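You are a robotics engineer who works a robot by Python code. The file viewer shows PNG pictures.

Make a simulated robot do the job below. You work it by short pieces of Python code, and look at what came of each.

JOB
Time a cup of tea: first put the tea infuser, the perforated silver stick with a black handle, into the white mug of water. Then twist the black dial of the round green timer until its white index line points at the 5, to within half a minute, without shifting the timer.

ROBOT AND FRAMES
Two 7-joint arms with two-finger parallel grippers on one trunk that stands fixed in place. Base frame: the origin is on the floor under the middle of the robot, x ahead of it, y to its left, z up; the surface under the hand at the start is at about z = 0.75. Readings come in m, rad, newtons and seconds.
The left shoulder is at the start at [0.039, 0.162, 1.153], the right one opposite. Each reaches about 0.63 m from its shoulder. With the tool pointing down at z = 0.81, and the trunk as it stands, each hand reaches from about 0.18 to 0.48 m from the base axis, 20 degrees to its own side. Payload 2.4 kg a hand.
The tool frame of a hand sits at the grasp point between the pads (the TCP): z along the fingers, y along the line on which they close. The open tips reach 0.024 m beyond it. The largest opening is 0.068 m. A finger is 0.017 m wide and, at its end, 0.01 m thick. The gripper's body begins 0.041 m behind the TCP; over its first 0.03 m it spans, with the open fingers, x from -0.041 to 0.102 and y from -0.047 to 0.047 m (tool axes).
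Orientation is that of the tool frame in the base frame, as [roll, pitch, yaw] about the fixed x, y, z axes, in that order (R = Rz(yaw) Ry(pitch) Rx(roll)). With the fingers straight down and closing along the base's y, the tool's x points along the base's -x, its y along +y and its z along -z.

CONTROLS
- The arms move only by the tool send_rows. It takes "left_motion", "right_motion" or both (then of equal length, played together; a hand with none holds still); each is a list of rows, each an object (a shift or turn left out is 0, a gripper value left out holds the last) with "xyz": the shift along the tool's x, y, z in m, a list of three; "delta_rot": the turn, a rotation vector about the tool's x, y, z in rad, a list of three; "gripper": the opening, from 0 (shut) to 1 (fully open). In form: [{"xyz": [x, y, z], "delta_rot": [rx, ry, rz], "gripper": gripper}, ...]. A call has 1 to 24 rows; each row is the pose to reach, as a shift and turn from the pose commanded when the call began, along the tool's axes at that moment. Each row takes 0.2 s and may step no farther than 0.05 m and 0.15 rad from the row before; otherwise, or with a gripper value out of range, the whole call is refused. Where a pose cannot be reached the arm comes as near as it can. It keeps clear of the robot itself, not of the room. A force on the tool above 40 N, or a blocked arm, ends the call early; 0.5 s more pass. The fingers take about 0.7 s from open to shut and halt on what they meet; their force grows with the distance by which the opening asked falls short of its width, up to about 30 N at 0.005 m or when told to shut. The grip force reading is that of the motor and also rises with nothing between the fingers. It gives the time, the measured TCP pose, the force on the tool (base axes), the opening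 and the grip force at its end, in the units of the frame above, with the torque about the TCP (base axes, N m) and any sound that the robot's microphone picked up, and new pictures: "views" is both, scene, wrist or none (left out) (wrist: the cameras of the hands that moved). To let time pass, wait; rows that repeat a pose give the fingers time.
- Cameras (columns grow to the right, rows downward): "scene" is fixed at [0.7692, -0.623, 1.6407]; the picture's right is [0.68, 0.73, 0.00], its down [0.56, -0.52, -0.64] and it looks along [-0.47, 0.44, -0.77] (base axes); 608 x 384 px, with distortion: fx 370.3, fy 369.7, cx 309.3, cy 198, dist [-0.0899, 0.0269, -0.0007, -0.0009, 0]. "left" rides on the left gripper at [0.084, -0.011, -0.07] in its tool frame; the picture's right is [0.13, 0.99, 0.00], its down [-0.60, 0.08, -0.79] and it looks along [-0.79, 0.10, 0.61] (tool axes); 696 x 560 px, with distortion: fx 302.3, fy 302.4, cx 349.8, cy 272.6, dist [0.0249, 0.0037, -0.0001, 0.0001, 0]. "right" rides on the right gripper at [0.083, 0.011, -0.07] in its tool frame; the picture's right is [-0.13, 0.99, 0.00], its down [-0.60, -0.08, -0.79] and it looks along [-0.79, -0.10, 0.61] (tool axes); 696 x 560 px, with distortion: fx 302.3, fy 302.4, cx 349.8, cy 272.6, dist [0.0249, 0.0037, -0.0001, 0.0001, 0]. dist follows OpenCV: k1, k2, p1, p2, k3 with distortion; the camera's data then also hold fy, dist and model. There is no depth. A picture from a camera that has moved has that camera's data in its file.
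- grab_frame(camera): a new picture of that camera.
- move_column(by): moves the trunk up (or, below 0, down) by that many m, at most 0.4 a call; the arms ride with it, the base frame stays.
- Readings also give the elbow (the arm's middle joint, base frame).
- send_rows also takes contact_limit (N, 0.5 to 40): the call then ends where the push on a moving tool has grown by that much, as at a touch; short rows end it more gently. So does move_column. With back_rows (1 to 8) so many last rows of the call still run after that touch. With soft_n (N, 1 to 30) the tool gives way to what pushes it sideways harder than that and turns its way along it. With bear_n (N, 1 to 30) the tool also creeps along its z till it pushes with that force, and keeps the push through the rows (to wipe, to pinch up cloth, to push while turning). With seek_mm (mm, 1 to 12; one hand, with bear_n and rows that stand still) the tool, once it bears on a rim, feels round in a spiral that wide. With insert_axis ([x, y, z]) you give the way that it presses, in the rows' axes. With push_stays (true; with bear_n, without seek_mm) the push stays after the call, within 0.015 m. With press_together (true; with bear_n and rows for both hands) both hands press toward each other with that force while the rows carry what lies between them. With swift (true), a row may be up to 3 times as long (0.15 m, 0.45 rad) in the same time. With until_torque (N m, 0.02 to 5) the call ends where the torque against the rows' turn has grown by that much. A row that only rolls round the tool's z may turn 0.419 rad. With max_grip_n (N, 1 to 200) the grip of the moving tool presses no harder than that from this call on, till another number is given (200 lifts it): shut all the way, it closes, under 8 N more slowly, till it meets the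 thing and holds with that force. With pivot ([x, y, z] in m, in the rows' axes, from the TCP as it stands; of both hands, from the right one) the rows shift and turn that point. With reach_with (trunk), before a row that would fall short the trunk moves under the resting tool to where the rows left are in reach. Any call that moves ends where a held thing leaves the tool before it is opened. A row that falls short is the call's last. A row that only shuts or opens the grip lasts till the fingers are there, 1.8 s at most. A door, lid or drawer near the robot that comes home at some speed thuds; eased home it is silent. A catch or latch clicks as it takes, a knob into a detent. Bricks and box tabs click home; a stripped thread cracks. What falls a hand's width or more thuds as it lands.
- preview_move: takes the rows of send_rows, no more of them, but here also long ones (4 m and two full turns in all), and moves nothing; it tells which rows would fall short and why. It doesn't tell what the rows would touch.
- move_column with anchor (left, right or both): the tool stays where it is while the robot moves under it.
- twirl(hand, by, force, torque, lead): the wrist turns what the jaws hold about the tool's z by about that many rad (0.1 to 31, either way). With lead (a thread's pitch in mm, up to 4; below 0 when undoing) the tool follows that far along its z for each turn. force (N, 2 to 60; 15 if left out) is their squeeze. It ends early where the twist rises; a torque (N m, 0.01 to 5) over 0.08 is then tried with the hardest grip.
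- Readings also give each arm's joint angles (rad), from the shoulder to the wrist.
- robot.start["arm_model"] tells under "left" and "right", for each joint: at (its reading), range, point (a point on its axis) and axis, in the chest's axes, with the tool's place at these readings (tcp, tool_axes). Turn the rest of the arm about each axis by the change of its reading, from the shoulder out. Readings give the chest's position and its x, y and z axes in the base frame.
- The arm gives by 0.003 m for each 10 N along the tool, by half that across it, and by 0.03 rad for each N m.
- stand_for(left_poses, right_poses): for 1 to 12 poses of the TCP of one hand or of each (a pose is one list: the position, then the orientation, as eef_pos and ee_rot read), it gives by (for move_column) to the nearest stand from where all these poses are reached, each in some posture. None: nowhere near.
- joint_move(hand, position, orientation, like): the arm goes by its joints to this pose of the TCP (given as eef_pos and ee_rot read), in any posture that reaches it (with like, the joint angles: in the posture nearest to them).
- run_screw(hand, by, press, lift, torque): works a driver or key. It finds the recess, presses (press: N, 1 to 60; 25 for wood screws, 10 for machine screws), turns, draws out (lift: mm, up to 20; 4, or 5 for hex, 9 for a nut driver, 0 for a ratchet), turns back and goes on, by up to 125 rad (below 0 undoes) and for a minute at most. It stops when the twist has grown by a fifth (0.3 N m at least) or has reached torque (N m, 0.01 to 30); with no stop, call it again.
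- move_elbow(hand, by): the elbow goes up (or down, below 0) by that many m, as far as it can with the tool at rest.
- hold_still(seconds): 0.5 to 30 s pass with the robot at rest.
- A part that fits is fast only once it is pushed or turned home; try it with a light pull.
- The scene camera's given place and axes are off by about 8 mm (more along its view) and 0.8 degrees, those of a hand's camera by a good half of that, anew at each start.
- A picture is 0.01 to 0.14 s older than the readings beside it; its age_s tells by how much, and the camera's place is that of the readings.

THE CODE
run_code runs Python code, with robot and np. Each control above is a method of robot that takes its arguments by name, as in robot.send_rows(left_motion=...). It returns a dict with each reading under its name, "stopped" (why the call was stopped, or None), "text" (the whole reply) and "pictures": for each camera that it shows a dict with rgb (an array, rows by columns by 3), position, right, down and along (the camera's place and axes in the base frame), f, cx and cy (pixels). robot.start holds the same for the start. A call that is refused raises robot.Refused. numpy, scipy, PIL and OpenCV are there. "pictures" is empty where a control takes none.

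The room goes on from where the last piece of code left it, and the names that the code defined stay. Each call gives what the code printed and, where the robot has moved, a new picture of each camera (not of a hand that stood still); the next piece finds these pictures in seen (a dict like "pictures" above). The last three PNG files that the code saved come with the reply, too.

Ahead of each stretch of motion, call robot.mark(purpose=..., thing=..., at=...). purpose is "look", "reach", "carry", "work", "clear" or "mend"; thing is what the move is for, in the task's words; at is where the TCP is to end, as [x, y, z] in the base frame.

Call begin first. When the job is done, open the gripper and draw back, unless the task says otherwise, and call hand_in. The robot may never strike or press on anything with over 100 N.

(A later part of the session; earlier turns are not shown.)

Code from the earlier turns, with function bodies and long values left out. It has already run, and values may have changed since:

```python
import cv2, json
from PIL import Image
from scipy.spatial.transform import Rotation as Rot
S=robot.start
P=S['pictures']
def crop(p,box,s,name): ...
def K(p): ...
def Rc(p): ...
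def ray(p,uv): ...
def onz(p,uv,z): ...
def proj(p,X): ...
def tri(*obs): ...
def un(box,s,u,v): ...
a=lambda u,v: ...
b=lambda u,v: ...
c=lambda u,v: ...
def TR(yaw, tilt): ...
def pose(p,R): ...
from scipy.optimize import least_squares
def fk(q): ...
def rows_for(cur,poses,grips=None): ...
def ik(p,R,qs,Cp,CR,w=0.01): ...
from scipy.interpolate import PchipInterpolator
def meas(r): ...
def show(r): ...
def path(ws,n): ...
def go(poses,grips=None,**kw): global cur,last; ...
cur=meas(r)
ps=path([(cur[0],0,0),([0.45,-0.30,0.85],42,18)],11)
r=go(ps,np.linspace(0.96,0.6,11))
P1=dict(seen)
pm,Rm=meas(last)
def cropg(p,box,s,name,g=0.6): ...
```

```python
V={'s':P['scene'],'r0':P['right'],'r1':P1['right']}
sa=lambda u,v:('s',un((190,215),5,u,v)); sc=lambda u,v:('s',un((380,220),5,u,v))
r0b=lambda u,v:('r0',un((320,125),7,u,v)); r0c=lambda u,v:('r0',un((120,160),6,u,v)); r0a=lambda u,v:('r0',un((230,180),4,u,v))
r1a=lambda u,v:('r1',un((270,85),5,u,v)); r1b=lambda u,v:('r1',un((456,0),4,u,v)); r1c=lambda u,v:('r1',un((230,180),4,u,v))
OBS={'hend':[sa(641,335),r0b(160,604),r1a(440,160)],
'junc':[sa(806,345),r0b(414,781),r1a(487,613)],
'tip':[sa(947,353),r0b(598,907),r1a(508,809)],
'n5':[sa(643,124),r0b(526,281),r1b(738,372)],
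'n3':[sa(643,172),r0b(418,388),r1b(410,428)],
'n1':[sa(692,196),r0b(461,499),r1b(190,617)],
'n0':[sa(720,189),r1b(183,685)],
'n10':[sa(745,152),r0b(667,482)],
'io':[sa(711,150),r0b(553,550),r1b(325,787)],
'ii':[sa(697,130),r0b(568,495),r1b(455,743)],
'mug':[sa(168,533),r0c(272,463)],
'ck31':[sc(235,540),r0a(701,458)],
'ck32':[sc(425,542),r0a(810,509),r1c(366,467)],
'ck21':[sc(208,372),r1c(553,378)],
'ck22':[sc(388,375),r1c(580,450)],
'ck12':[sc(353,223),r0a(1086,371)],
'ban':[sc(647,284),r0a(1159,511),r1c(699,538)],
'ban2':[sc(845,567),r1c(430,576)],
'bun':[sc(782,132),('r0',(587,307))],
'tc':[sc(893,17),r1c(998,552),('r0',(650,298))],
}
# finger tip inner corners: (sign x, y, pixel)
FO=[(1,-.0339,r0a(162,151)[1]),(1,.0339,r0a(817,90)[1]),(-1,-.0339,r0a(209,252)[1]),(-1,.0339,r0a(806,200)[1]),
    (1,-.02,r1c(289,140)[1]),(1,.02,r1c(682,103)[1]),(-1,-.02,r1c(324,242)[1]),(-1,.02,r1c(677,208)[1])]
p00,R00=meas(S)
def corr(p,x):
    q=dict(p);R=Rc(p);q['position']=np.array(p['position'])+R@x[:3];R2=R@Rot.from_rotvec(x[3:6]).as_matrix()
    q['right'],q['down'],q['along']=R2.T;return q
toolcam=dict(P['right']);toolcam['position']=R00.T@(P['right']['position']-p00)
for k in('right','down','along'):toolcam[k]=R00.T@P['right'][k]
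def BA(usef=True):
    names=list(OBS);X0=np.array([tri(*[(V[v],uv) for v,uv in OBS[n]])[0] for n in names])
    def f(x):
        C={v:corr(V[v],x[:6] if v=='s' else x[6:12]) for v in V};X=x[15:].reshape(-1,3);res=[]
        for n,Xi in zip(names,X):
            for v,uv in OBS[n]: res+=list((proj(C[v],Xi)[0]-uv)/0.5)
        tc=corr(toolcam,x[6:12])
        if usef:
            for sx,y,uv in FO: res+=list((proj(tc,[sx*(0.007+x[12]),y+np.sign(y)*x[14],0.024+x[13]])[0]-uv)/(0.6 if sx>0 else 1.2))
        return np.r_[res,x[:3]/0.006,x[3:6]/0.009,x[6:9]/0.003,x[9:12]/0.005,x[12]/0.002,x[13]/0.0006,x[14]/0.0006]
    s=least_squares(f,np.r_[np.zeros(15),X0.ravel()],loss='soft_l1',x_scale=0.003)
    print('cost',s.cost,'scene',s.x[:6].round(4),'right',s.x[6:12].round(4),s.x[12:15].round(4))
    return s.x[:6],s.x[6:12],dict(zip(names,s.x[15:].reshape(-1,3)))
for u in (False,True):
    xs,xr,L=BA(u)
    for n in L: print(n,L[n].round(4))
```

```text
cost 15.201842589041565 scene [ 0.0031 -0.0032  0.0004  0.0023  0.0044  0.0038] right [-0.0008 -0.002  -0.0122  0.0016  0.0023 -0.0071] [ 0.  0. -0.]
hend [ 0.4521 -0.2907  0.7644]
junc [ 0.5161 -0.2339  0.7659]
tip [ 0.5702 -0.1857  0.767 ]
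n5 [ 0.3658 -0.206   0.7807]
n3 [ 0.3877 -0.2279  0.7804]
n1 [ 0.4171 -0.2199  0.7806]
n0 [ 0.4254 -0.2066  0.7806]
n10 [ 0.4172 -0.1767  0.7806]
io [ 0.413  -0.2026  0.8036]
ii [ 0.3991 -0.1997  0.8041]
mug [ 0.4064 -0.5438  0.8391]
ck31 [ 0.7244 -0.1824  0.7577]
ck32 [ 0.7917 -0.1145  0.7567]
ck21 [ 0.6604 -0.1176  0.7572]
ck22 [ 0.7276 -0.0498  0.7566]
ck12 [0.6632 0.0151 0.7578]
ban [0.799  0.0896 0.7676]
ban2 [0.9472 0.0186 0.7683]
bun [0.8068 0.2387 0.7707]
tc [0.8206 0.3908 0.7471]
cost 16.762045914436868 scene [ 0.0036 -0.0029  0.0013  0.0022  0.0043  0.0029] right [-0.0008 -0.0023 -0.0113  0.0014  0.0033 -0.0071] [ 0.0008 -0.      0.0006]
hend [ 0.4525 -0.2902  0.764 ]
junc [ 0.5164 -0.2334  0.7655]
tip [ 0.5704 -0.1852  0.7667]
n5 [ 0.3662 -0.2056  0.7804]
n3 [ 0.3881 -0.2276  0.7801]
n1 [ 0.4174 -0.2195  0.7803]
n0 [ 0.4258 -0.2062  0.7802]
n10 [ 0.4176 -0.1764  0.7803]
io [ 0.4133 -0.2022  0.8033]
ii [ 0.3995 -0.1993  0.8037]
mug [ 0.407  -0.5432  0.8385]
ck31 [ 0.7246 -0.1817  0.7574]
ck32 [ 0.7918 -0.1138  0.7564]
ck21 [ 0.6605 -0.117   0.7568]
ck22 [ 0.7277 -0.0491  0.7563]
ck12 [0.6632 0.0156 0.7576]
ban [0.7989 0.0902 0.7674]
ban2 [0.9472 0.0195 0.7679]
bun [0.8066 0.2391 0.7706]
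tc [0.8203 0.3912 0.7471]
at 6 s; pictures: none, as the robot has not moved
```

```python
g=np.array([0.464,-0.280,0.7778])
robot.mark(purpose='reach',thing='tea infuser',at=g.tolist())
ps=path([(cur[0],42,18),([0.461,-0.2828,0.802],41.7,18),(g,41.7,18)],6)
r=go(ps,np.linspace(0.58,0.45,6),views='wrist');show(r)
P2=r['pictures'];Image.fromarray(P2['right']['rgb']).save('a.png')
if np.linalg.norm(r['right_wrist_force'])<3:
    r=go([cur],[0.0]);show(r)
```

```text
{'stopped': None, 'time': 7.2, 'right_eef_pos': [0.4628, -0.2818, 0.7783], 'right_ee_rot': [3.14, 0.315, -2.417], 'right_wrist_force': [0.4, 0.7, 0.1], 'right_ft_torque': [0.01, 0.0, -0.02], 'right_finger_gap': 0.0311, 'right_finger_force': 0.2, 'right_joint angles': [-1.155, 2.278, 0.712, 1.267, 2.208, -0.749, -0.661], 'right_elbow': [0.2258, -0.3365, 1.0445], "right joints allow a turn about the tool's z of": [4.014, -2.269], 'chest position': [0.0442, -0.0004, 1.0253]}
{'stopped': None, 'time': 7.9, 'right_eef_pos': [0.4631, -0.2815, 0.7781], 'right_ee_rot': [3.138, 0.314, -2.414], 'right_wrist_force': [-0.3, -0.8, 0.4], 'right_mean force': [-0.02, -0.07, -0.05], 'right_ft_torque': [-0.01, -0.02, -0.06], 'right_finger_gap': 0.0109, 'right_finger_force': 30.1, 'right_joint angles': [-1.159, 2.279, 0.716, 1.264, 2.211, -0.75, -0.663], 'right_elbow': [0.2313, -0.3326, 1.0467], "right joints allow a turn about the tool's z of": [4.014, -2.269], 'chest position': [0.0442, -0.0004, 1.0253]}
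at 8 s; pictures: scene, right, a.png
```

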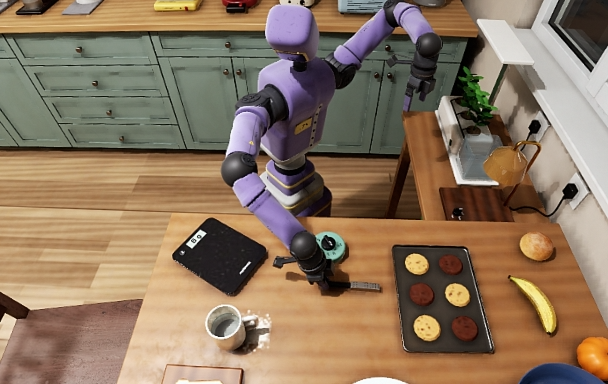

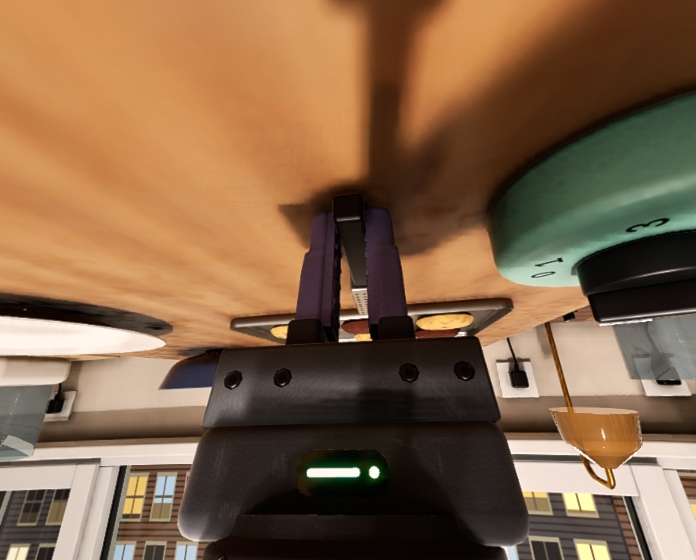

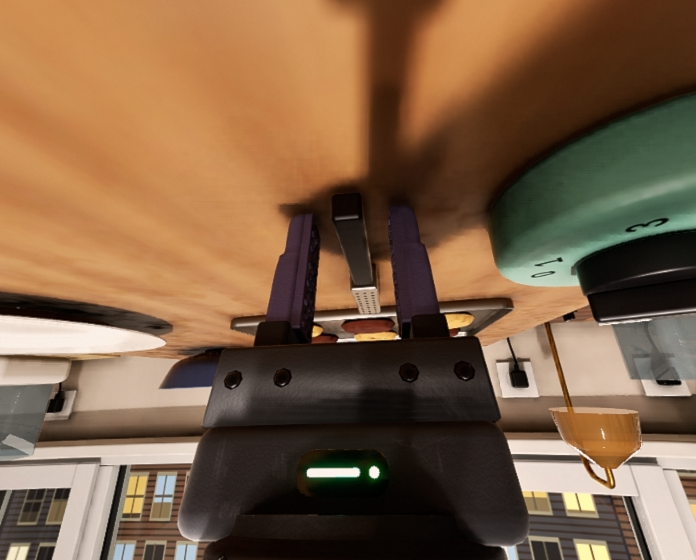

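```python
P3=dict(seen)
pm,Rm=meas(last)
tipT=Rm.T@(np.array([0.5704,-0.1852,0.758])-pm);endT=Rm.T@(np.array([0.4525,-0.2902,0.758])-pm);print(tipT,endT)
tipT[1]=0;endT[1]=0
mug=np.array([0.407,-0.543,0.8385]);YAW=125;h=np.array([np.cos(np.radians(YAW)),np.sin(np.radians(YAW)),0])
def bytip(t,yaw,tilt): return (np.array(t)-TR(yaw,tilt)@tipT,yaw,tilt)
hov=bytip(mug+[0,0,0.025],YAW,-60);fin=bytip(np.r_[mug[:2],0.762]+0.016*h,YAW,-46);print(hov,fin)
ws=[(cur[0],41.7,18),([0.455,-0.295,0.835],46,14),([0.425,-0.41,0.965],85,-27),hov]
ps=path(ws,20)
for p,R in ps: print(p.round(3),(p+R@tipT).round(3))
print(robot.preview_move(right_motion=rows_for(cur,ps+[(fin[0],TR(*fin[1:]))]))['text'])
```

```text
[-0.13091828  0.0003236   0.06364975] [0.01924023 0.00049934 0.01488704]
(array([ 0.41292897, -0.55146744,  1.00870343]), 125, -60) (array([ 0.42372416, -0.56688457,  0.90038956]), 125, -46)
[ 0.463 -0.282  0.788] [ 0.569 -0.185  0.766]
[ 0.459 -0.288  0.811] [ 0.562 -0.188  0.786]
[ 0.454 -0.297  0.84 ] [ 0.552 -0.194  0.808]
[ 0.449 -0.309  0.863] [ 0.538 -0.201  0.821]
[ 0.445 -0.321  0.883] [ 0.524 -0.21   0.831]
[ 0.441 -0.334  0.901] [ 0.508 -0.222  0.838]
[ 0.437 -0.348  0.917] [ 0.492 -0.236  0.842]
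[ 0.434 -0.363  0.932] [ 0.475 -0.254  0.845]
[ 0.43  -0.377  0.944] [ 0.46  -0.274  0.846]
[ 0.428 -0.393  0.955] [ 0.446 -0.296  0.848]
[ 0.425 -0.408  0.964] [ 0.434 -0.32   0.849]
[ 0.423 -0.425  0.972] [ 0.424 -0.345  0.85 ]
[ 0.421 -0.442  0.98 ] [ 0.415 -0.373  0.852]
[ 0.419 -0.459  0.988] [ 0.409 -0.401  0.855]
[ 0.417 -0.478  0.994] [ 0.405 -0.431  0.857]
[ 0.416 -0.497  1.   ] [ 0.402 -0.461  0.86 ]
[ 0.414 -0.517  1.005] [ 0.402 -0.492  0.862]
[ 0.414 -0.535  1.007] [ 0.404 -0.519  0.863]
[ 0.413 -0.547  1.008] [ 0.406 -0.536  0.863]
[ 0.413 -0.551  1.009] [ 0.407 -0.543  0.864]
every row is in reach
at 8 s; pictures: scene
```

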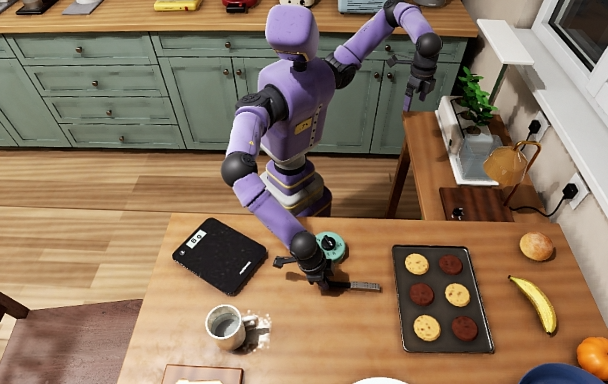

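```python
robot.mark(purpose='carry',thing='tea infuser into the white mug',at=fin[0].tolist())
r=go(ps);show(r)
pm,Rm=meas(r);print('tip',pm+Rm@tipT)
```

```text
{'stopped': None, 'time': 12.9, 'right_eef_pos': [0.4122, -0.5523, 1.0077], 'right_ee_rot': [-3.136, -1.043, -0.971], 'right_wrist_force': [-0.5, 0.2, 0.1], 'right_ft_torque': [0.04, 0.02, 0.01], 'right_finger_gap': 0.0109, 'right_finger_force': 29.6, 'right_joint angles': [-0.122, 1.953, 0.133, 1.391, 0.998, -0.904, -1.894], 'right_elbow': [0.107, -0.3839, 1.1047], "right joints allow a turn about the tool's z of": [5.061, -1.571], 'chest position': [0.0427, -0.0026, 1.0236]}
tip [ 0.40631447 -0.54306277  0.86254174]
at 13 s; pictures: scene, right
```

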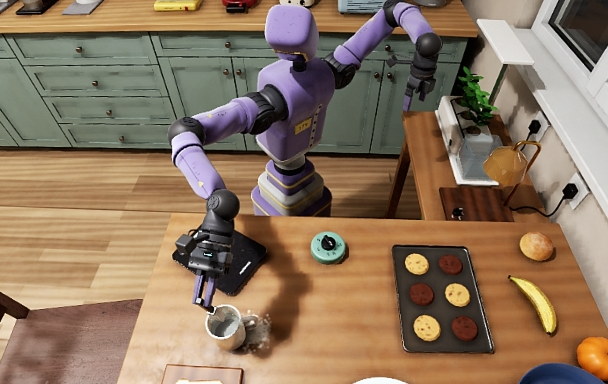

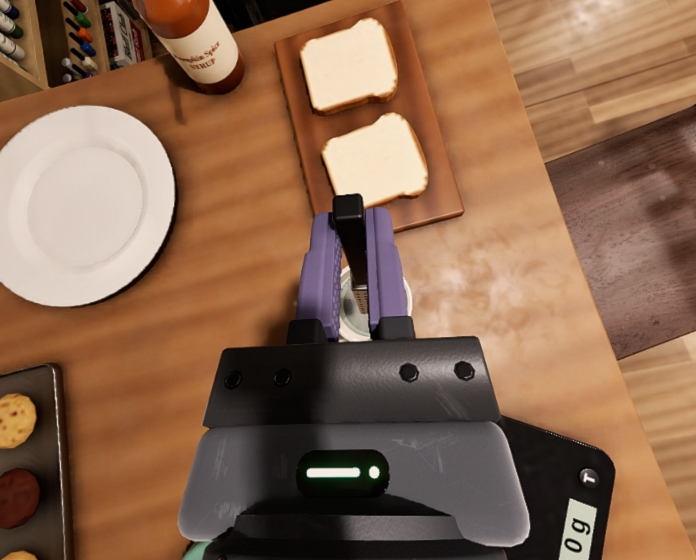

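```python
P4=dict(seen)
from PIL import ImageDraw
def over(p,box,s,name,X,g=1.0):
    im=Image.fromarray((255*(p['rgb']/255.)**g).astype(np.uint8)).crop(box); im=im.resize((im.width*s,im.height*s),Image.BICUBIC);d=ImageDraw.Draw(im)
    for u,v in proj(p,X):
        x=(u-box[0]+.5)*s-.5;y=(v-box[1]+.5)*s-.5;d.ellipse([x-2,y-2,x+2,y+2],fill=(255,0,0))
    im.save(name)
def circ(c,r,n=36): return [np.array(c)+r*np.array([np.cos(t),np.sin(t),0]) for t in np.linspace(0,2*np.pi,n,endpoint=False)]
X=circ(mug,0.038)+[pm+Rm@tipT]
over(corr(P4['right'],xr),(310,240,440,370),7,'a.png',X)
over(corr(P4['scene'],xs),(180,280,280,370),9,'b.png',X)
```

```text
at 13 s; pictures: a.png, b.png
```

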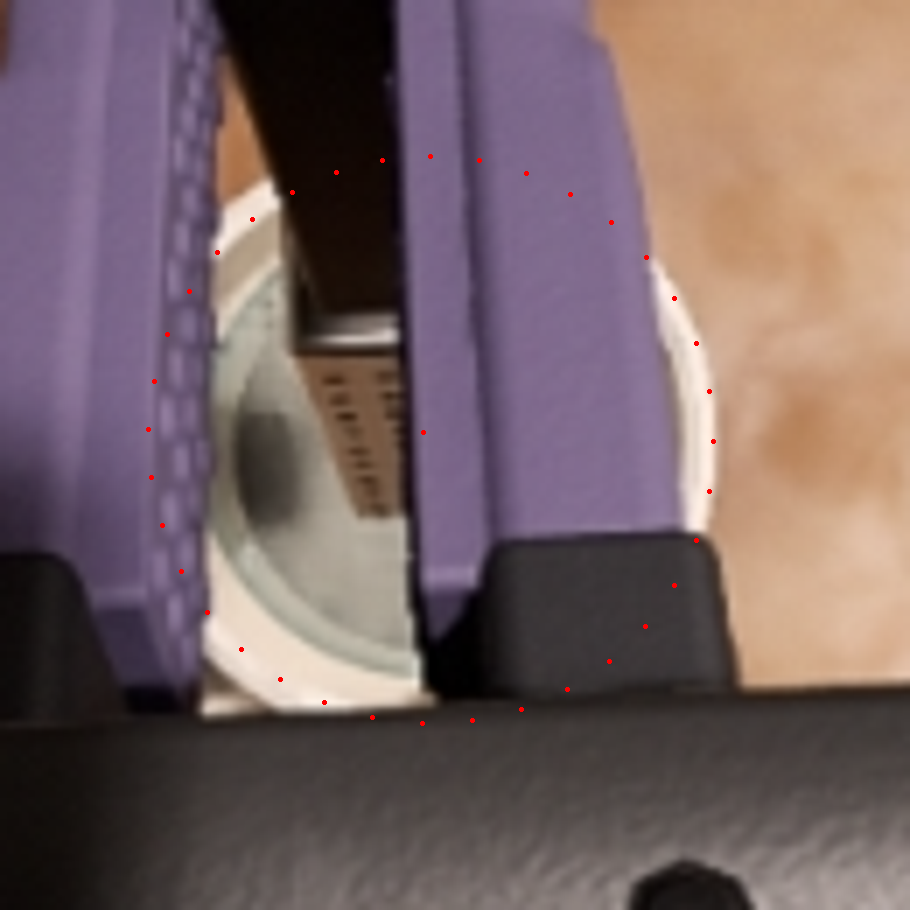

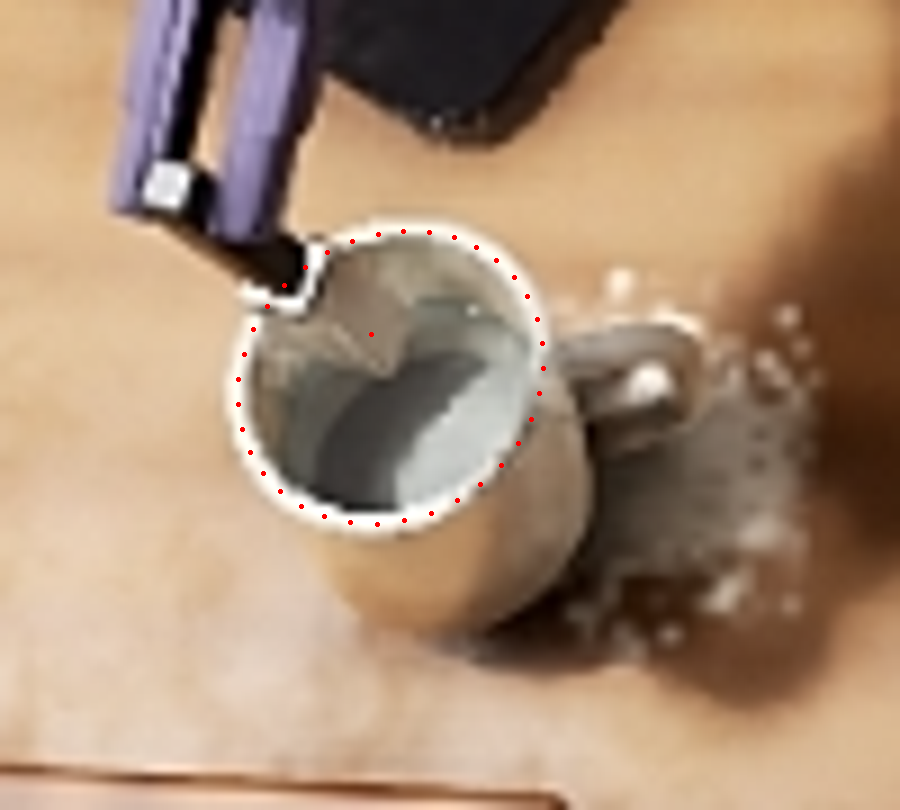

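```python
mid=bytip(np.r_[mug[:2],0.815]+0.005*h,YAW,-54)
pre=bytip(np.r_[mug[:2],0.772]+0.018*h,YAW,-44)
fin=bytip(np.r_[mug[:2],0.759]+0.018*h,YAW,-44)
robot.mark(purpose='carry',thing='tea infuser into the white mug',at=fin[0].tolist())
ps=path([hov,mid,pre],9)
t=robot.preview_move(right_motion=rows_for(cur,ps+[(fin[0],TR(*fin[1:]))]))['text'];print(t)
if 'every row' in t:
    r=go(ps);show(r)
    r=go(path([pre,fin],4),contact_limit=1.5);print(r['text'])
    pm,Rm=meas(r);print('tip',pm+Rm@tipT)
```

```text
every row is in reach
{'stopped': None, 'time': 14.9, 'right_eef_pos': [0.423, -0.5703, 0.9081], 'right_ee_rot': [-3.14, -0.765, -0.962], 'right_wrist_force': [1.1, -0.8, -0.7], 'right_ft_torque': [0.0, 0.01, -0.01], 'right_finger_gap': 0.0109, 'right_finger_force': 29.5, 'right_joint angles': [-0.696, 2.026, 0.34, 1.002, 1.524, -0.705, -2.208], 'right_elbow': [0.1596, -0.372, 1.0795], "right joints allow a turn about the tool's z of": [5.236, -0.698], 'chest position': [0.0431, -0.0027, 1.0236]}
time: 16.4
left_eef_pos: [0.3141, 0.2308, 1.0152]
left_ee_rot: [-3.141, -0.002, -3.14]
left_wrist_force: [0.0, -0.3, 0.3]
left_ft_torque: [-0.01, -0.01, -0.02]
left_finger_gap: 0.0681
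left_finger_force: 0.0
left_joint angles: [-0.063, 2.246, 0.522, 1.93, 2.264, -1.534, 0.602]
left_elbow: [0.1142, 0.3406, 1.1718]
right_eef_pos: [0.424, -0.569, 0.8989]
right_ee_rot: [-3.14, -0.765, -0.962]
right_wrist_force: [0.5, -0.3, 1.3]
right_ft_torque: [0.05, 0.0, 0.0]
right_finger_gap: 0.0109
right_finger_force: 30.2
right_joint angles: [-0.731, 2.028, 0.339, 1.005, 1.515, -0.679, -2.175]
right_elbow: [0.1625, -0.3718, 1.0786]
right joints allow a turn about the tool's z of: [5.061, -0.698]
trunk travel left (down, up): [-0.238, 0.612]
chest position: [0.0428, -0.0024, 1.0236]
chest axes: [[0.9871, 0.0002, -0.1601], [0.0, 1.0, 0.001], [0.1601, -0.001, 0.9871]]
stopped in row 4 (right hand): the force on the tool changed by as much as was asked; the commanded pose now lies on the row's line, as far along as the tool got
tip [ 0.39528189 -0.5276279   0.7623185 ]
at 16 s; pictures: scene, right
```

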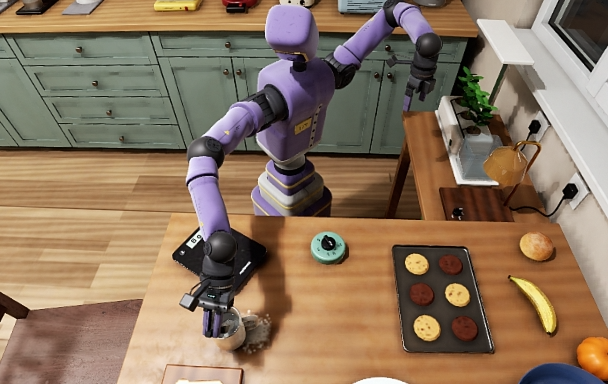

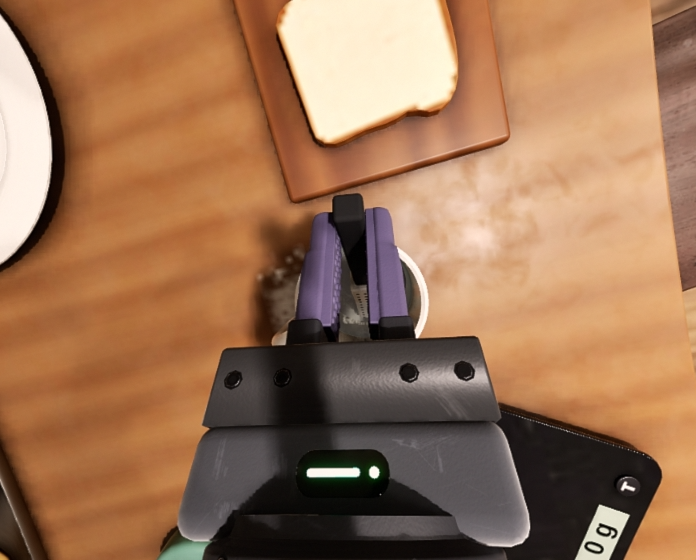

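```python
def fitc(X):
    X=np.array(X)[:,:2];s=np.linalg.lstsq(np.c_[2*X,np.ones(len(X))],(X**2).sum(1),rcond=None)[0];return s[:2],np.sqrt(s[2]+s[0]**2+s[1]**2)
cc,rr=fitc([L[n] for n in('n0','n1','n3','n5','n10')]);print(cc,rr)
ang=lambda v:np.degrees(np.arctan2(v[1],v[0]))
for n in('n0','n1','n3','n5','n10','io'):print(n,ang(L[n][:2]-cc).round(1))
print(ang(L['io']-L['ii']))
c1=corr(P1['right'],xr)
over(c1,(456,0,696,220),4,'a.png',circ([*cc,0.781],0.019)+circ([*cc,0.792],0.019))
p0=cur[0];back=p0-0.05*cur[1][:,2]
th=np.array([cc[0],cc[1],0.865])
ws=[(p0,YAW,-44),(back,YAW,-44),([0.39,-0.37,0.935],148,-20),(th,168,0)]
ps=[cur]+path(ws,15)
for p,R in ps: print(p.round(3))
print(robot.preview_move(right_motion=rows_for(cur,ps+[([*cc,0.818],TR(y,0)) for y in (168,130,90,50,15)]))['text'])
```

```text
[ 0.39595532 -0.19794959] 0.030656128633092354
n0 -15.5
n1 -45.1
n3 -104.9
n5 -165.5
n10 45.0
io -13.9
-11.939981524093001
[ 0.424 -0.569  0.899]
[ 0.42  -0.565  0.906]
[ 0.411 -0.554  0.925]
[ 0.403 -0.535  0.935]
[ 0.399 -0.508  0.935]
[ 0.395 -0.478  0.935]
[ 0.393 -0.446  0.935]
[ 0.391 -0.413  0.935]
[ 0.39  -0.38   0.935]
[ 0.39  -0.349  0.933]
[ 0.39  -0.317  0.926]
[ 0.391 -0.285  0.913]
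[ 0.392 -0.253  0.897]
[ 0.394 -0.224  0.88 ]
[ 0.395 -0.206  0.87 ]
[ 0.396 -0.198  0.865]
every row is in reach
at 16 s; pictures: scene, a.png
```

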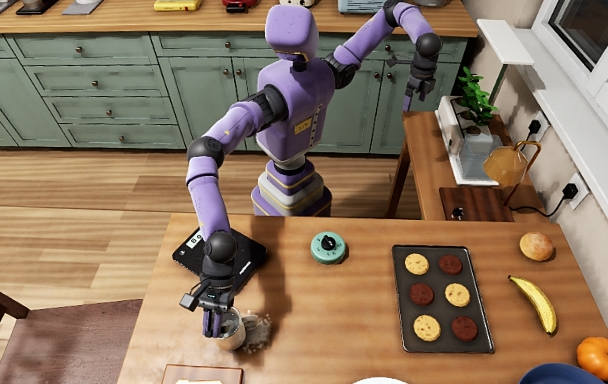

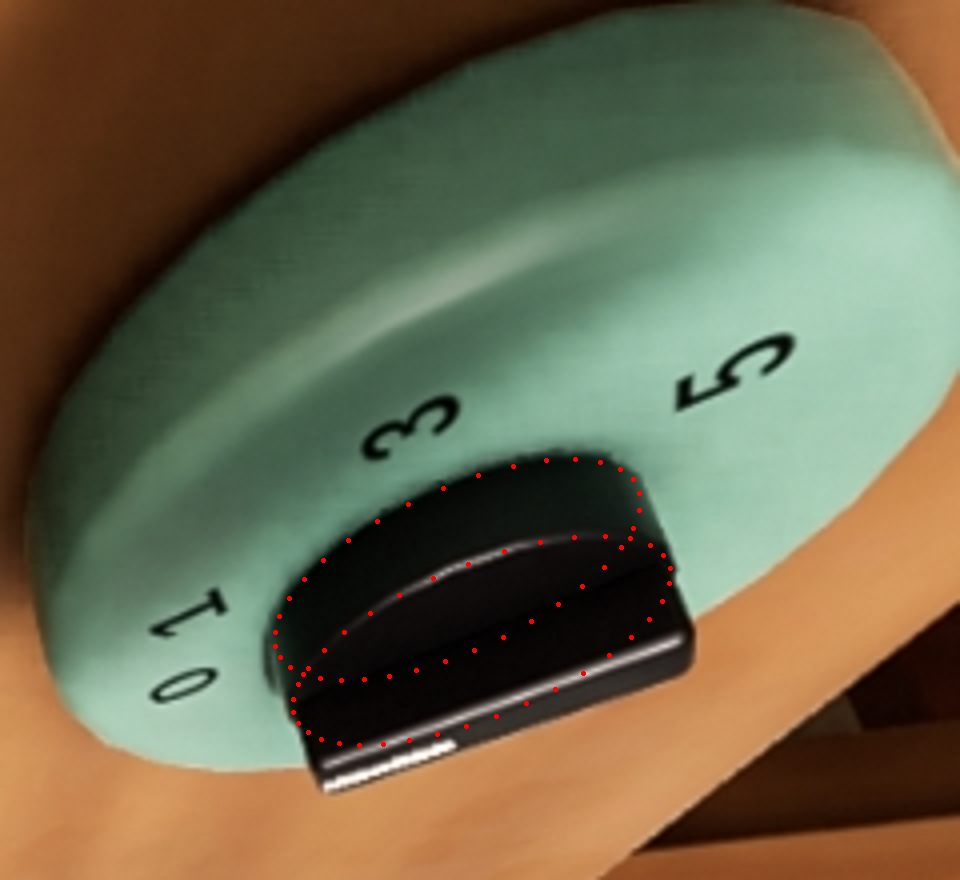

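```python
th=np.array([cc[0],cc[1],0.85])
robot.mark(purpose='clear',thing='tea infuser',at=back.tolist())
ps=[cur]+path([(p0,YAW,-44),(back,YAW,-44)],3)
r=go(ps,[0.45]*4);show(r)
robot.mark(purpose='reach',thing='black dial of the green timer',at=[cc[0],cc[1],0.8185])
r=go(path([(back,YAW,-44),([0.39,-0.37,0.935],147,-20),(th,165,0)],14));show(r)
```

```text
{'stopped': None, 'time': 18.0, 'right_eef_pos': [0.405, -0.5411, 0.9341], 'right_ee_rot': [-3.138, -0.775, -0.961], 'right_wrist_force': [0.0, -0.7, -0.5], 'right_ft_torque': [0.02, 0.0, 0.0], 'right_finger_gap': 0.0309, 'right_finger_force': 0.0, 'right_joint angles': [-0.319, 1.939, 0.185, 1.318, 1.283, -0.88, -2.035], 'right_elbow': [0.1222, -0.3847, 1.0913], "right joints allow a turn about the tool's z of": [5.061, -0.873], 'chest position': [0.0428, -0.0025, 1.0236]}
{'stopped': None, 'time': 21.8, 'right_eef_pos': [0.3971, -0.1991, 0.8479], 'right_ee_rot': [3.139, -0.003, -0.26], 'right_wrist_force': [-0.4, -0.1, -0.6], 'right_ft_torque': [0.01, 0.03, -0.01], 'right_finger_gap': 0.0309, 'right_finger_force': 0.0, 'right_joint angles': [-0.794, 2.417, 0.646, 1.754, 1.977, -1.056, -2.175], 'right_elbow': [0.223, -0.3101, 1.1167], "right joints allow a turn about the tool's z of": [5.236, -0.873], 'chest position': [0.0434, 0.0007, 1.0254]}
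at 22 s; pictures: scene, right
```

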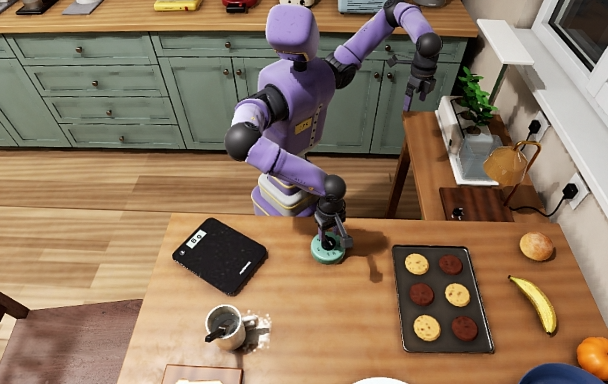

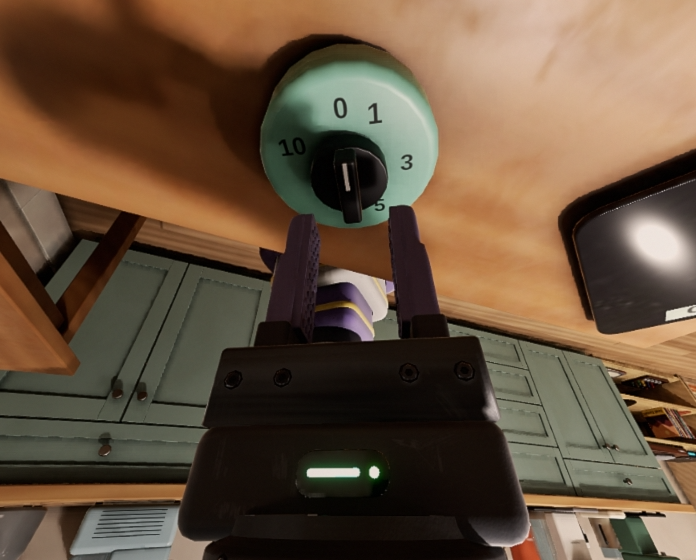

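```python
P5=dict(seen)
over(corr(P5['right'],xr),(265,85,425,235),6,'a.png',circ([*cc,0.792],0.019)+[L[n] for n in('n0','n1','n3','n5','n10','io','ii')],0.6)
crop(P5['scene'],(180,280,280,370),8,'b.png')
```

```text
at 22 s; pictures: a.png, b.png
```

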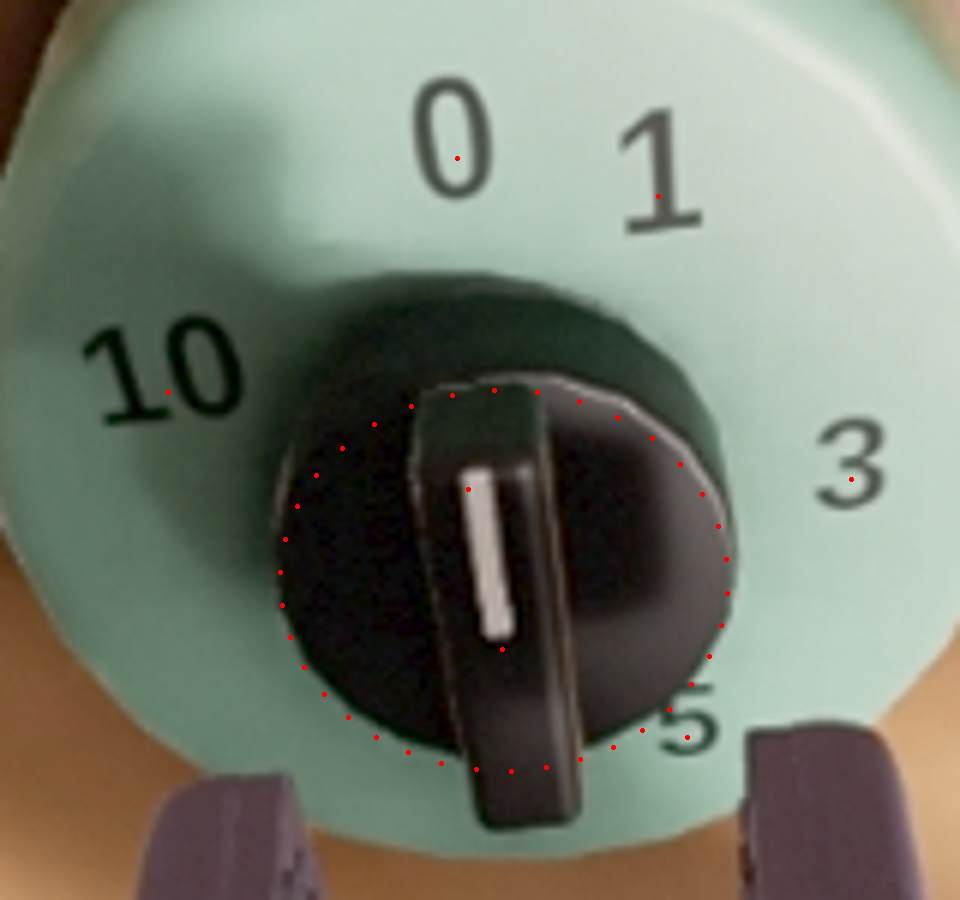

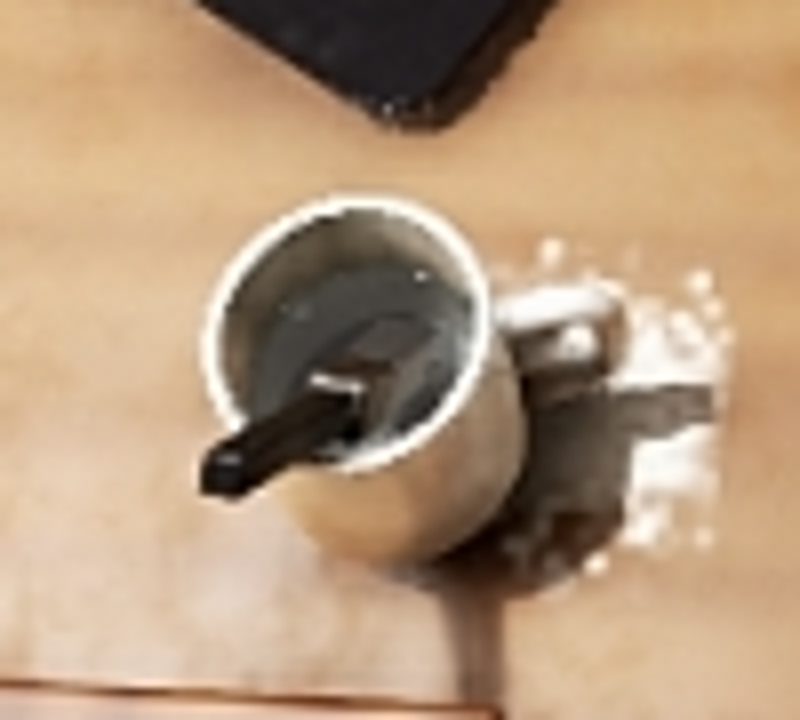

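```python
V['r5']=P5['right'];r5=lambda u,v:('r5',un((265,85),6,u,v))
for n,uv in dict(n0=(452,138),n1=(659,174),n3=(852,463),n5=(688,720),n10=(166,372),io=(476,469),ii=(498,638)).items(): OBS[n].append(r5(*uv))
xs,xr,L=BA()
cc,rr=fitc([L[n] for n in('n0','n1','n3','n5','n10')]);print(cc,rr)
for n in('n0','n1','n3','n5','n10','io','ii'):print(n,L[n].round(4),ang(L[n][:2]-cc).round(1))
print(ang(L['io']-L['ii']))
print(cur[0],meas(last)[0])
pm,Rm=meas(last);print(Rm.T@(P5['right']['position']-pm),toolcam['position'])
```

```text
cost 20.044047567015614 scene [ 0.0043 -0.0029  0.0039  0.0011  0.004   0.0012] right [-0.0008 -0.0027 -0.0097  0.      0.0041 -0.0088] [ 0.0007 -0.0001  0.0003]
[ 0.396922   -0.19820725] 0.030417668312120876
n0 [ 0.4266 -0.2061  0.78  ] -14.9
n1 [ 0.4184 -0.2196  0.7801] -44.9
n3 [ 0.3891 -0.2276  0.7798] -104.8
n5 [ 0.3674 -0.2059  0.78  ] -165.4
n10 [ 0.4184 -0.1768  0.78  ] 44.9
io [ 0.4141 -0.203   0.8031] -15.7
ii [ 0.4004 -0.1993  0.8035] -17.9
-15.127358581410355
[ 0.39595532 -0.19794959  0.85      ] [ 0.3971 -0.1991  0.8479]
[ 0.08257723  0.01107106 -0.06952411] [ 0.08128381  0.01027048 -0.06919393]
at 22 s; pictures: none, as the robot has not moved
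```

```python
gp=np.array([0.3965,-0.1974,0.8195])
robot.mark(purpose='reach',thing='black dial of the green timer',at=gp.tolist())
r=go(path([(cur[0],165,0),(gp,165,0)],4),[0.42,0.38,0.34,0.3]);show(r)
e=meas(r)[0][:2]-cc;print(e)
if np.linalg.norm(e)<0.0012 and np.linalg.norm(r['right_wrist_force'])<2.5:
    r=go([cur],[0.0],max_grip_n=14);show(r)
```

```text
{'stopped': None, 'time': 23.2, 'right_eef_pos': [0.3968, -0.1991, 0.818], 'right_ee_rot': [3.137, 0.001, -0.259], 'right_wrist_force': [-0.1, -0.5, 0.1], 'right_ft_torque': [0.0, -0.01, 0.03], 'right_finger_gap': 0.0197, 'right_finger_force': 0.2, 'right_joint angles': [-0.88, 2.438, 0.63, 1.738, 1.934, -0.977, -2.152], 'right_elbow': [0.2362, -0.3036, 1.1017], "right joints allow a turn about the tool's z of": [5.236, -0.873], 'chest position': [0.0434, 0.0008, 1.0254]}
[-0.000122   -0.00089275]
{'stopped': None, 'time': 24.2, 'right_eef_pos': [0.3966, -0.199, 0.8176], 'right_ee_rot': [3.141, 0.002, -0.259], 'right_wrist_force': [-0.5, 0.7, 0.3], 'right_mean force': [0.17, -0.02, -0.09], 'right_ft_torque': [-0.01, -0.06, 0.02], 'right_finger_gap': 0.0099, 'right_finger_force': 18.7, 'right_joint angles': [-0.881, 2.435, 0.63, 1.74, 1.934, -0.974, -2.152], 'right_elbow': [0.2329, -0.3069, 1.1018], "right joints allow a turn about the tool's z of": [5.236, -0.873], 'chest position': [0.0436, 0.0007, 1.0254]}
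at 24 s; pictures: scene, right
```

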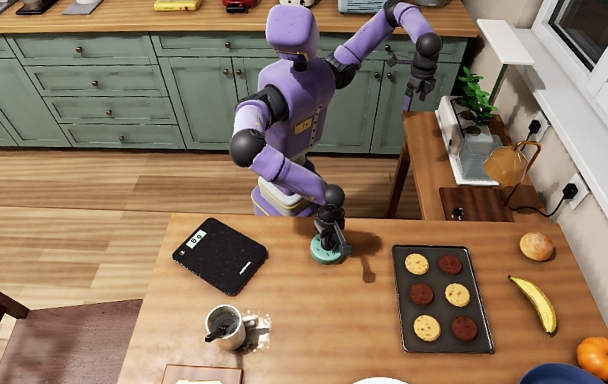

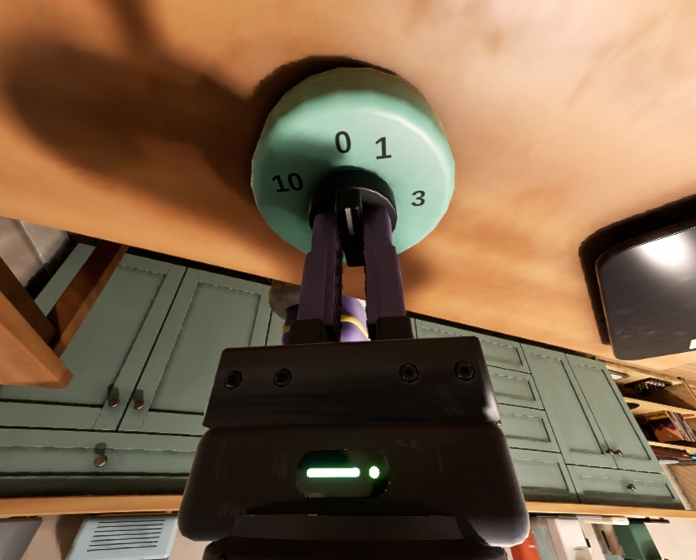

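```python
P6=dict(seen)
def topview(p,z,name=None,half=0.06,n=720):
    xsx=np.linspace(half,-half,n);G=np.array([[cc[0]+a_,cc[1]+b_,z] for a_ in xsx for b_ in xsx])
    uv=proj(p,G).reshape(n,n,2).astype(np.float32);im=cv2.remap(p['rgb'],uv[...,0],uv[...,1],cv2.INTER_CUBIC)
    for k in('n0','n1','n3','n5','n10'):
        d=L[k][:2]-cc;cv2.circle(im,(int(round((half-d[1])/2/half*(n-1))),int(round((half-d[0])/2/half*(n-1)))),3,(255,0,0),-1)
    if name: Image.fromarray(im).save(name)
    return im
robot.mark(purpose='work',thing='black dial of the green timer',at=gp.tolist())
last=r=robot.send_rows(right_motion=[dict(delta_rot=[0,0,float(np.radians(d))]) for d in (0,2,6,12,18)],bear_n=5,views='wrist');show(r);print(r['text'].splitlines()[-2:])
topview(corr(r['pictures']['right'],xr),0.78,'a.png');
```

```text
{'stopped': None, 'time': 25.6, 'right_eef_pos': [0.3966, -0.199, 0.8175], 'right_ee_rot': [-3.141, 0.001, -0.572], 'right_wrist_force': [-1.1, -1.5, 4.8], 'right_ft_torque': [0.01, -0.05, 0.03], 'right_finger_gap': 0.0098, 'right_finger_force': 18.3, 'right_joint angles': [-0.866, 2.456, 0.597, 1.737, 1.96, -0.951, -1.854], 'right_elbow': [0.2331, -0.302, 1.1038], "right joints allow a turn about the tool's z of": [4.887, -1.222], 'chest position': [0.0431, 0.0004, 1.0237]}
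['chest position: [0.0431, 0.0004, 1.0237]', 'chest axes: [[0.9871, -0.0001, -0.1598], [0.0, 1.0, -0.0002], [0.1598, 0.0002, 0.9871]]']
at 26 s; pictures: scene, right, a.png
```

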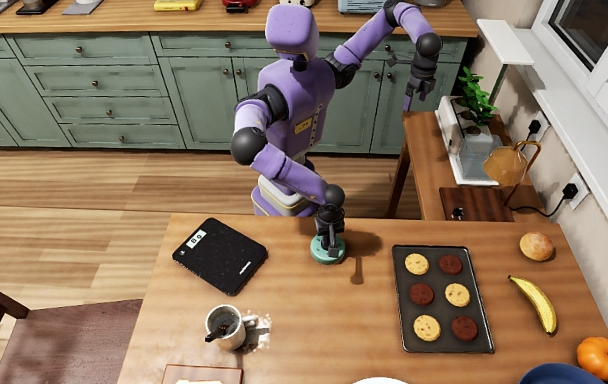

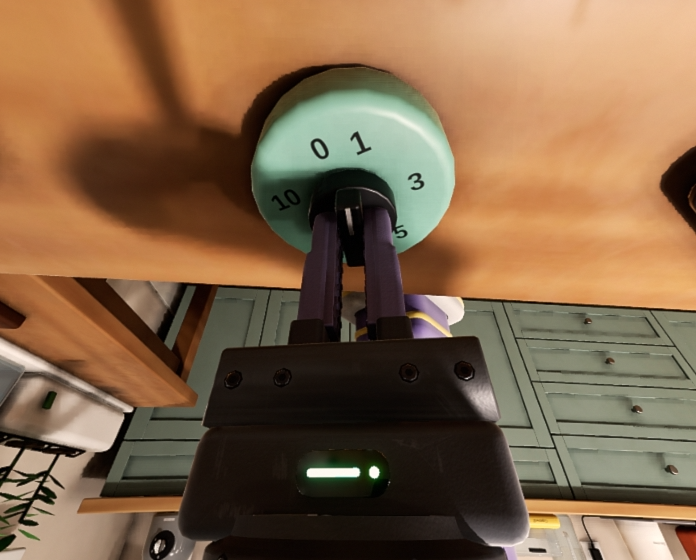

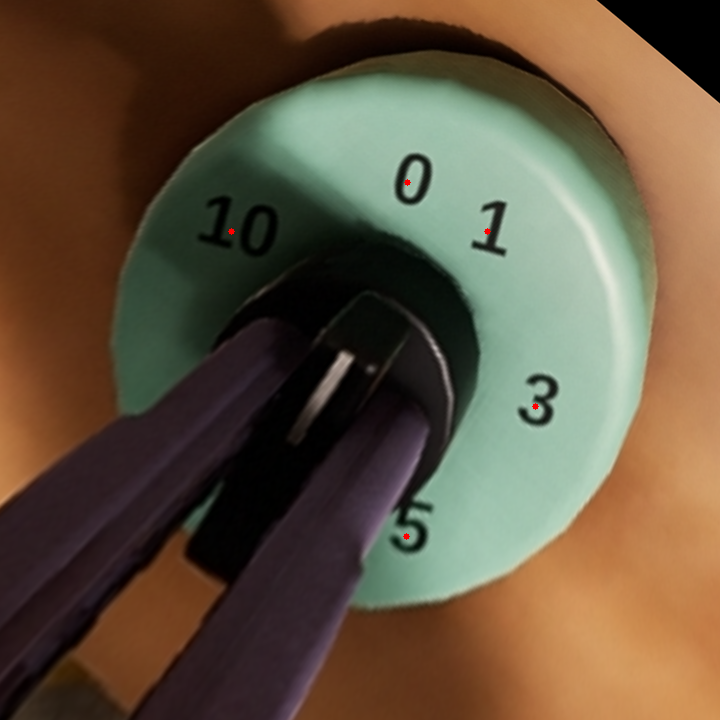

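```python
n=18;v=np.minimum(1,np.minimum(np.arange(n)+.8,n-1-np.arange(n)+.8)/2.5);s=np.cumsum(v)/v.sum()*133.5
print(np.radians(np.diff(s)).max())
last=r=robot.send_rows(right_motion=[dict(delta_rot=[0,0,float(np.radians(d))]) for d in s],bear_n=5,views='wrist');print(r['text'])
topview(corr(r['pictures']['right'],xr),0.78,'a.png');topview(corr(r['pictures']['right'],xr),0.8033,'b.png');
```

```text
0.14490140245102198
time: 29.6
left_eef_pos: [0.3133, 0.233, 1.0142]
left_ee_rot: [-3.139, -0.002, -3.14]
left_wrist_force: [0.1, 0.1, 0.4]
left_ft_torque: [-0.01, -0.01, 0.0]
left_finger_gap: 0.0681
left_finger_force: 0.1
left_joint angles: [-0.063, 2.246, 0.522, 1.929, 2.264, -1.534, 0.6]
left_elbow: [0.1152, 0.343, 1.1746]
right_eef_pos: [0.3968, -0.199, 0.8175]
right_ee_rot: [-3.14, 0.001, -2.902]
right_wrist_force: [-2.4, 0.0, 4.9]
right_ft_torque: [0.06, -0.03, 0.02]
right_finger_gap: 0.0098
right_finger_force: 17.8
right_joint angles: [-0.785, 2.574, 0.422, 1.733, 2.131, -0.82, 0.386]
right_elbow: [0.2403, -0.2814, 1.1232]
right joints allow a turn about the tool's z of: [2.618, -3.491]
trunk travel left (down, up): [-0.238, 0.612]
chest position: [0.0429, 0.0009, 1.0237]
chest axes: [[0.9872, -0.0001, -0.1596], [0.0, 1.0, -0.0006], [0.1596, 0.0006, 0.9872]]
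at 30 s; pictures: scene, right, a.png, b.png
```

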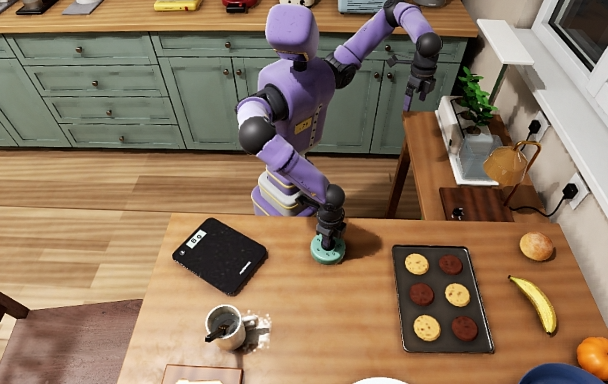

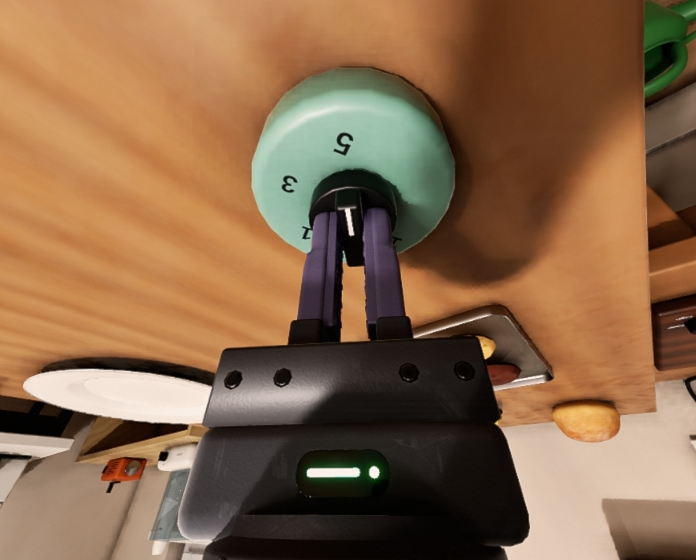

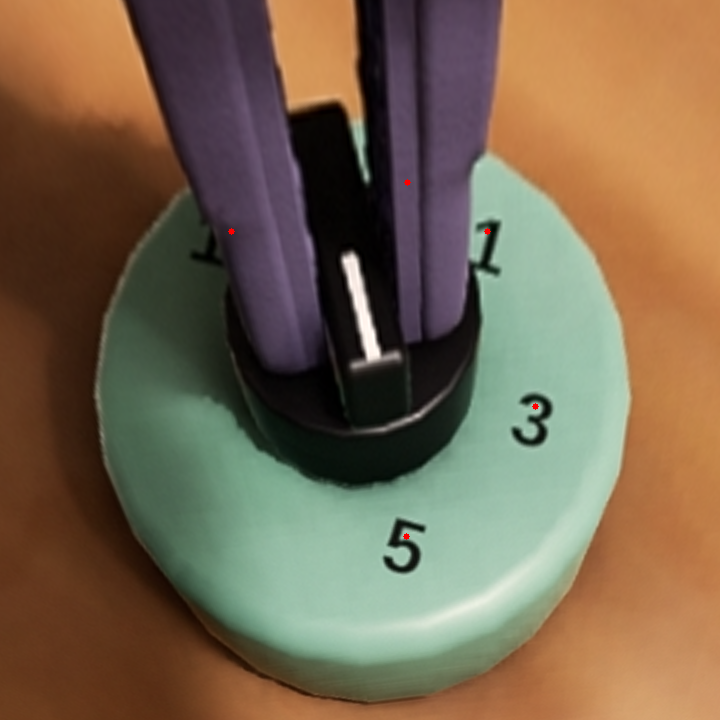

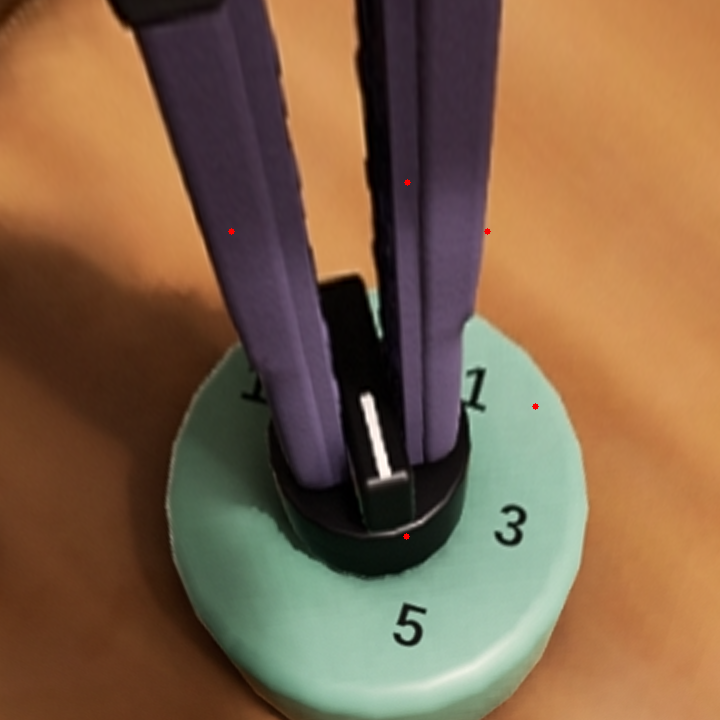

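```python
cur=meas(last);y=ang(-cur[1][:,0]);print(y)
end=cur[0]+np.array([-0.07,-0.02,0.115])
robot.mark(purpose='clear',thing='black dial of the green timer',at=end.tolist())
r=go([cur],[0.5],max_grip_n=200)
r=go(path([(cur[0],y,0),(cur[0]+[0,0,0.03],y,0),(end,y,0)],7),[0.6,0.7,0.8,0.9,1,1,1],views='both');print(r['text'])
pc=corr(r['pictures']['right'],xr)
Image.fromarray(np.hstack([topview(pc,0.78),topview(pc,0.8033)])).save('a.png')
im=np.vstack([P['scene']['rgb'][220:365,190:400],r['pictures']['scene']['rgb'][220:365,190:400]])
Image.fromarray(im).resize((840,1160),Image.BICUBIC).save('b.png')
```

```text
13.727647853035096
time: 33.1
left_eef_pos: [0.3148, 0.2334, 1.0146]
left_ee_rot: [-3.141, -0.004, -3.14]
left_wrist_force: [-0.7, 0.5, -1.1]
left_ft_torque: [0.01, 0.0, 0.02]
left_finger_gap: 0.0681
left_finger_force: 0.0
left_joint angles: [-0.065, 2.246, 0.522, 1.929, 2.264, -1.532, 0.6]
left_elbow: [0.1152, 0.343, 1.1746]
right_eef_pos: [0.3253, -0.2197, 0.9294]
right_ee_rot: [3.14, 0.001, -2.902]
right_wrist_force: [-0.1, -0.2, -0.3]
right_ft_torque: [0.02, 0.0, 0.0]
right_finger_gap: 0.0679
right_finger_force: 0.3
right_joint angles: [-0.361, 2.155, 0.602, 2.073, 2.016, -1.335, 0.529]
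right_elbow: [0.1459, -0.3551, 1.1373]
right joints allow a turn about the tool's z of: [2.793, -3.491]
trunk travel left (down, up): [-0.238, 0.612]
chest position: [0.0439, -0.0003, 1.0258]
chest axes: [[0.9872, 0.0, -0.1597], [0.0, 1.0, 0.0002], [0.1597, -0.0001, 0.9872]]
at 33 s; pictures: scene, right, a.png, b.png
```

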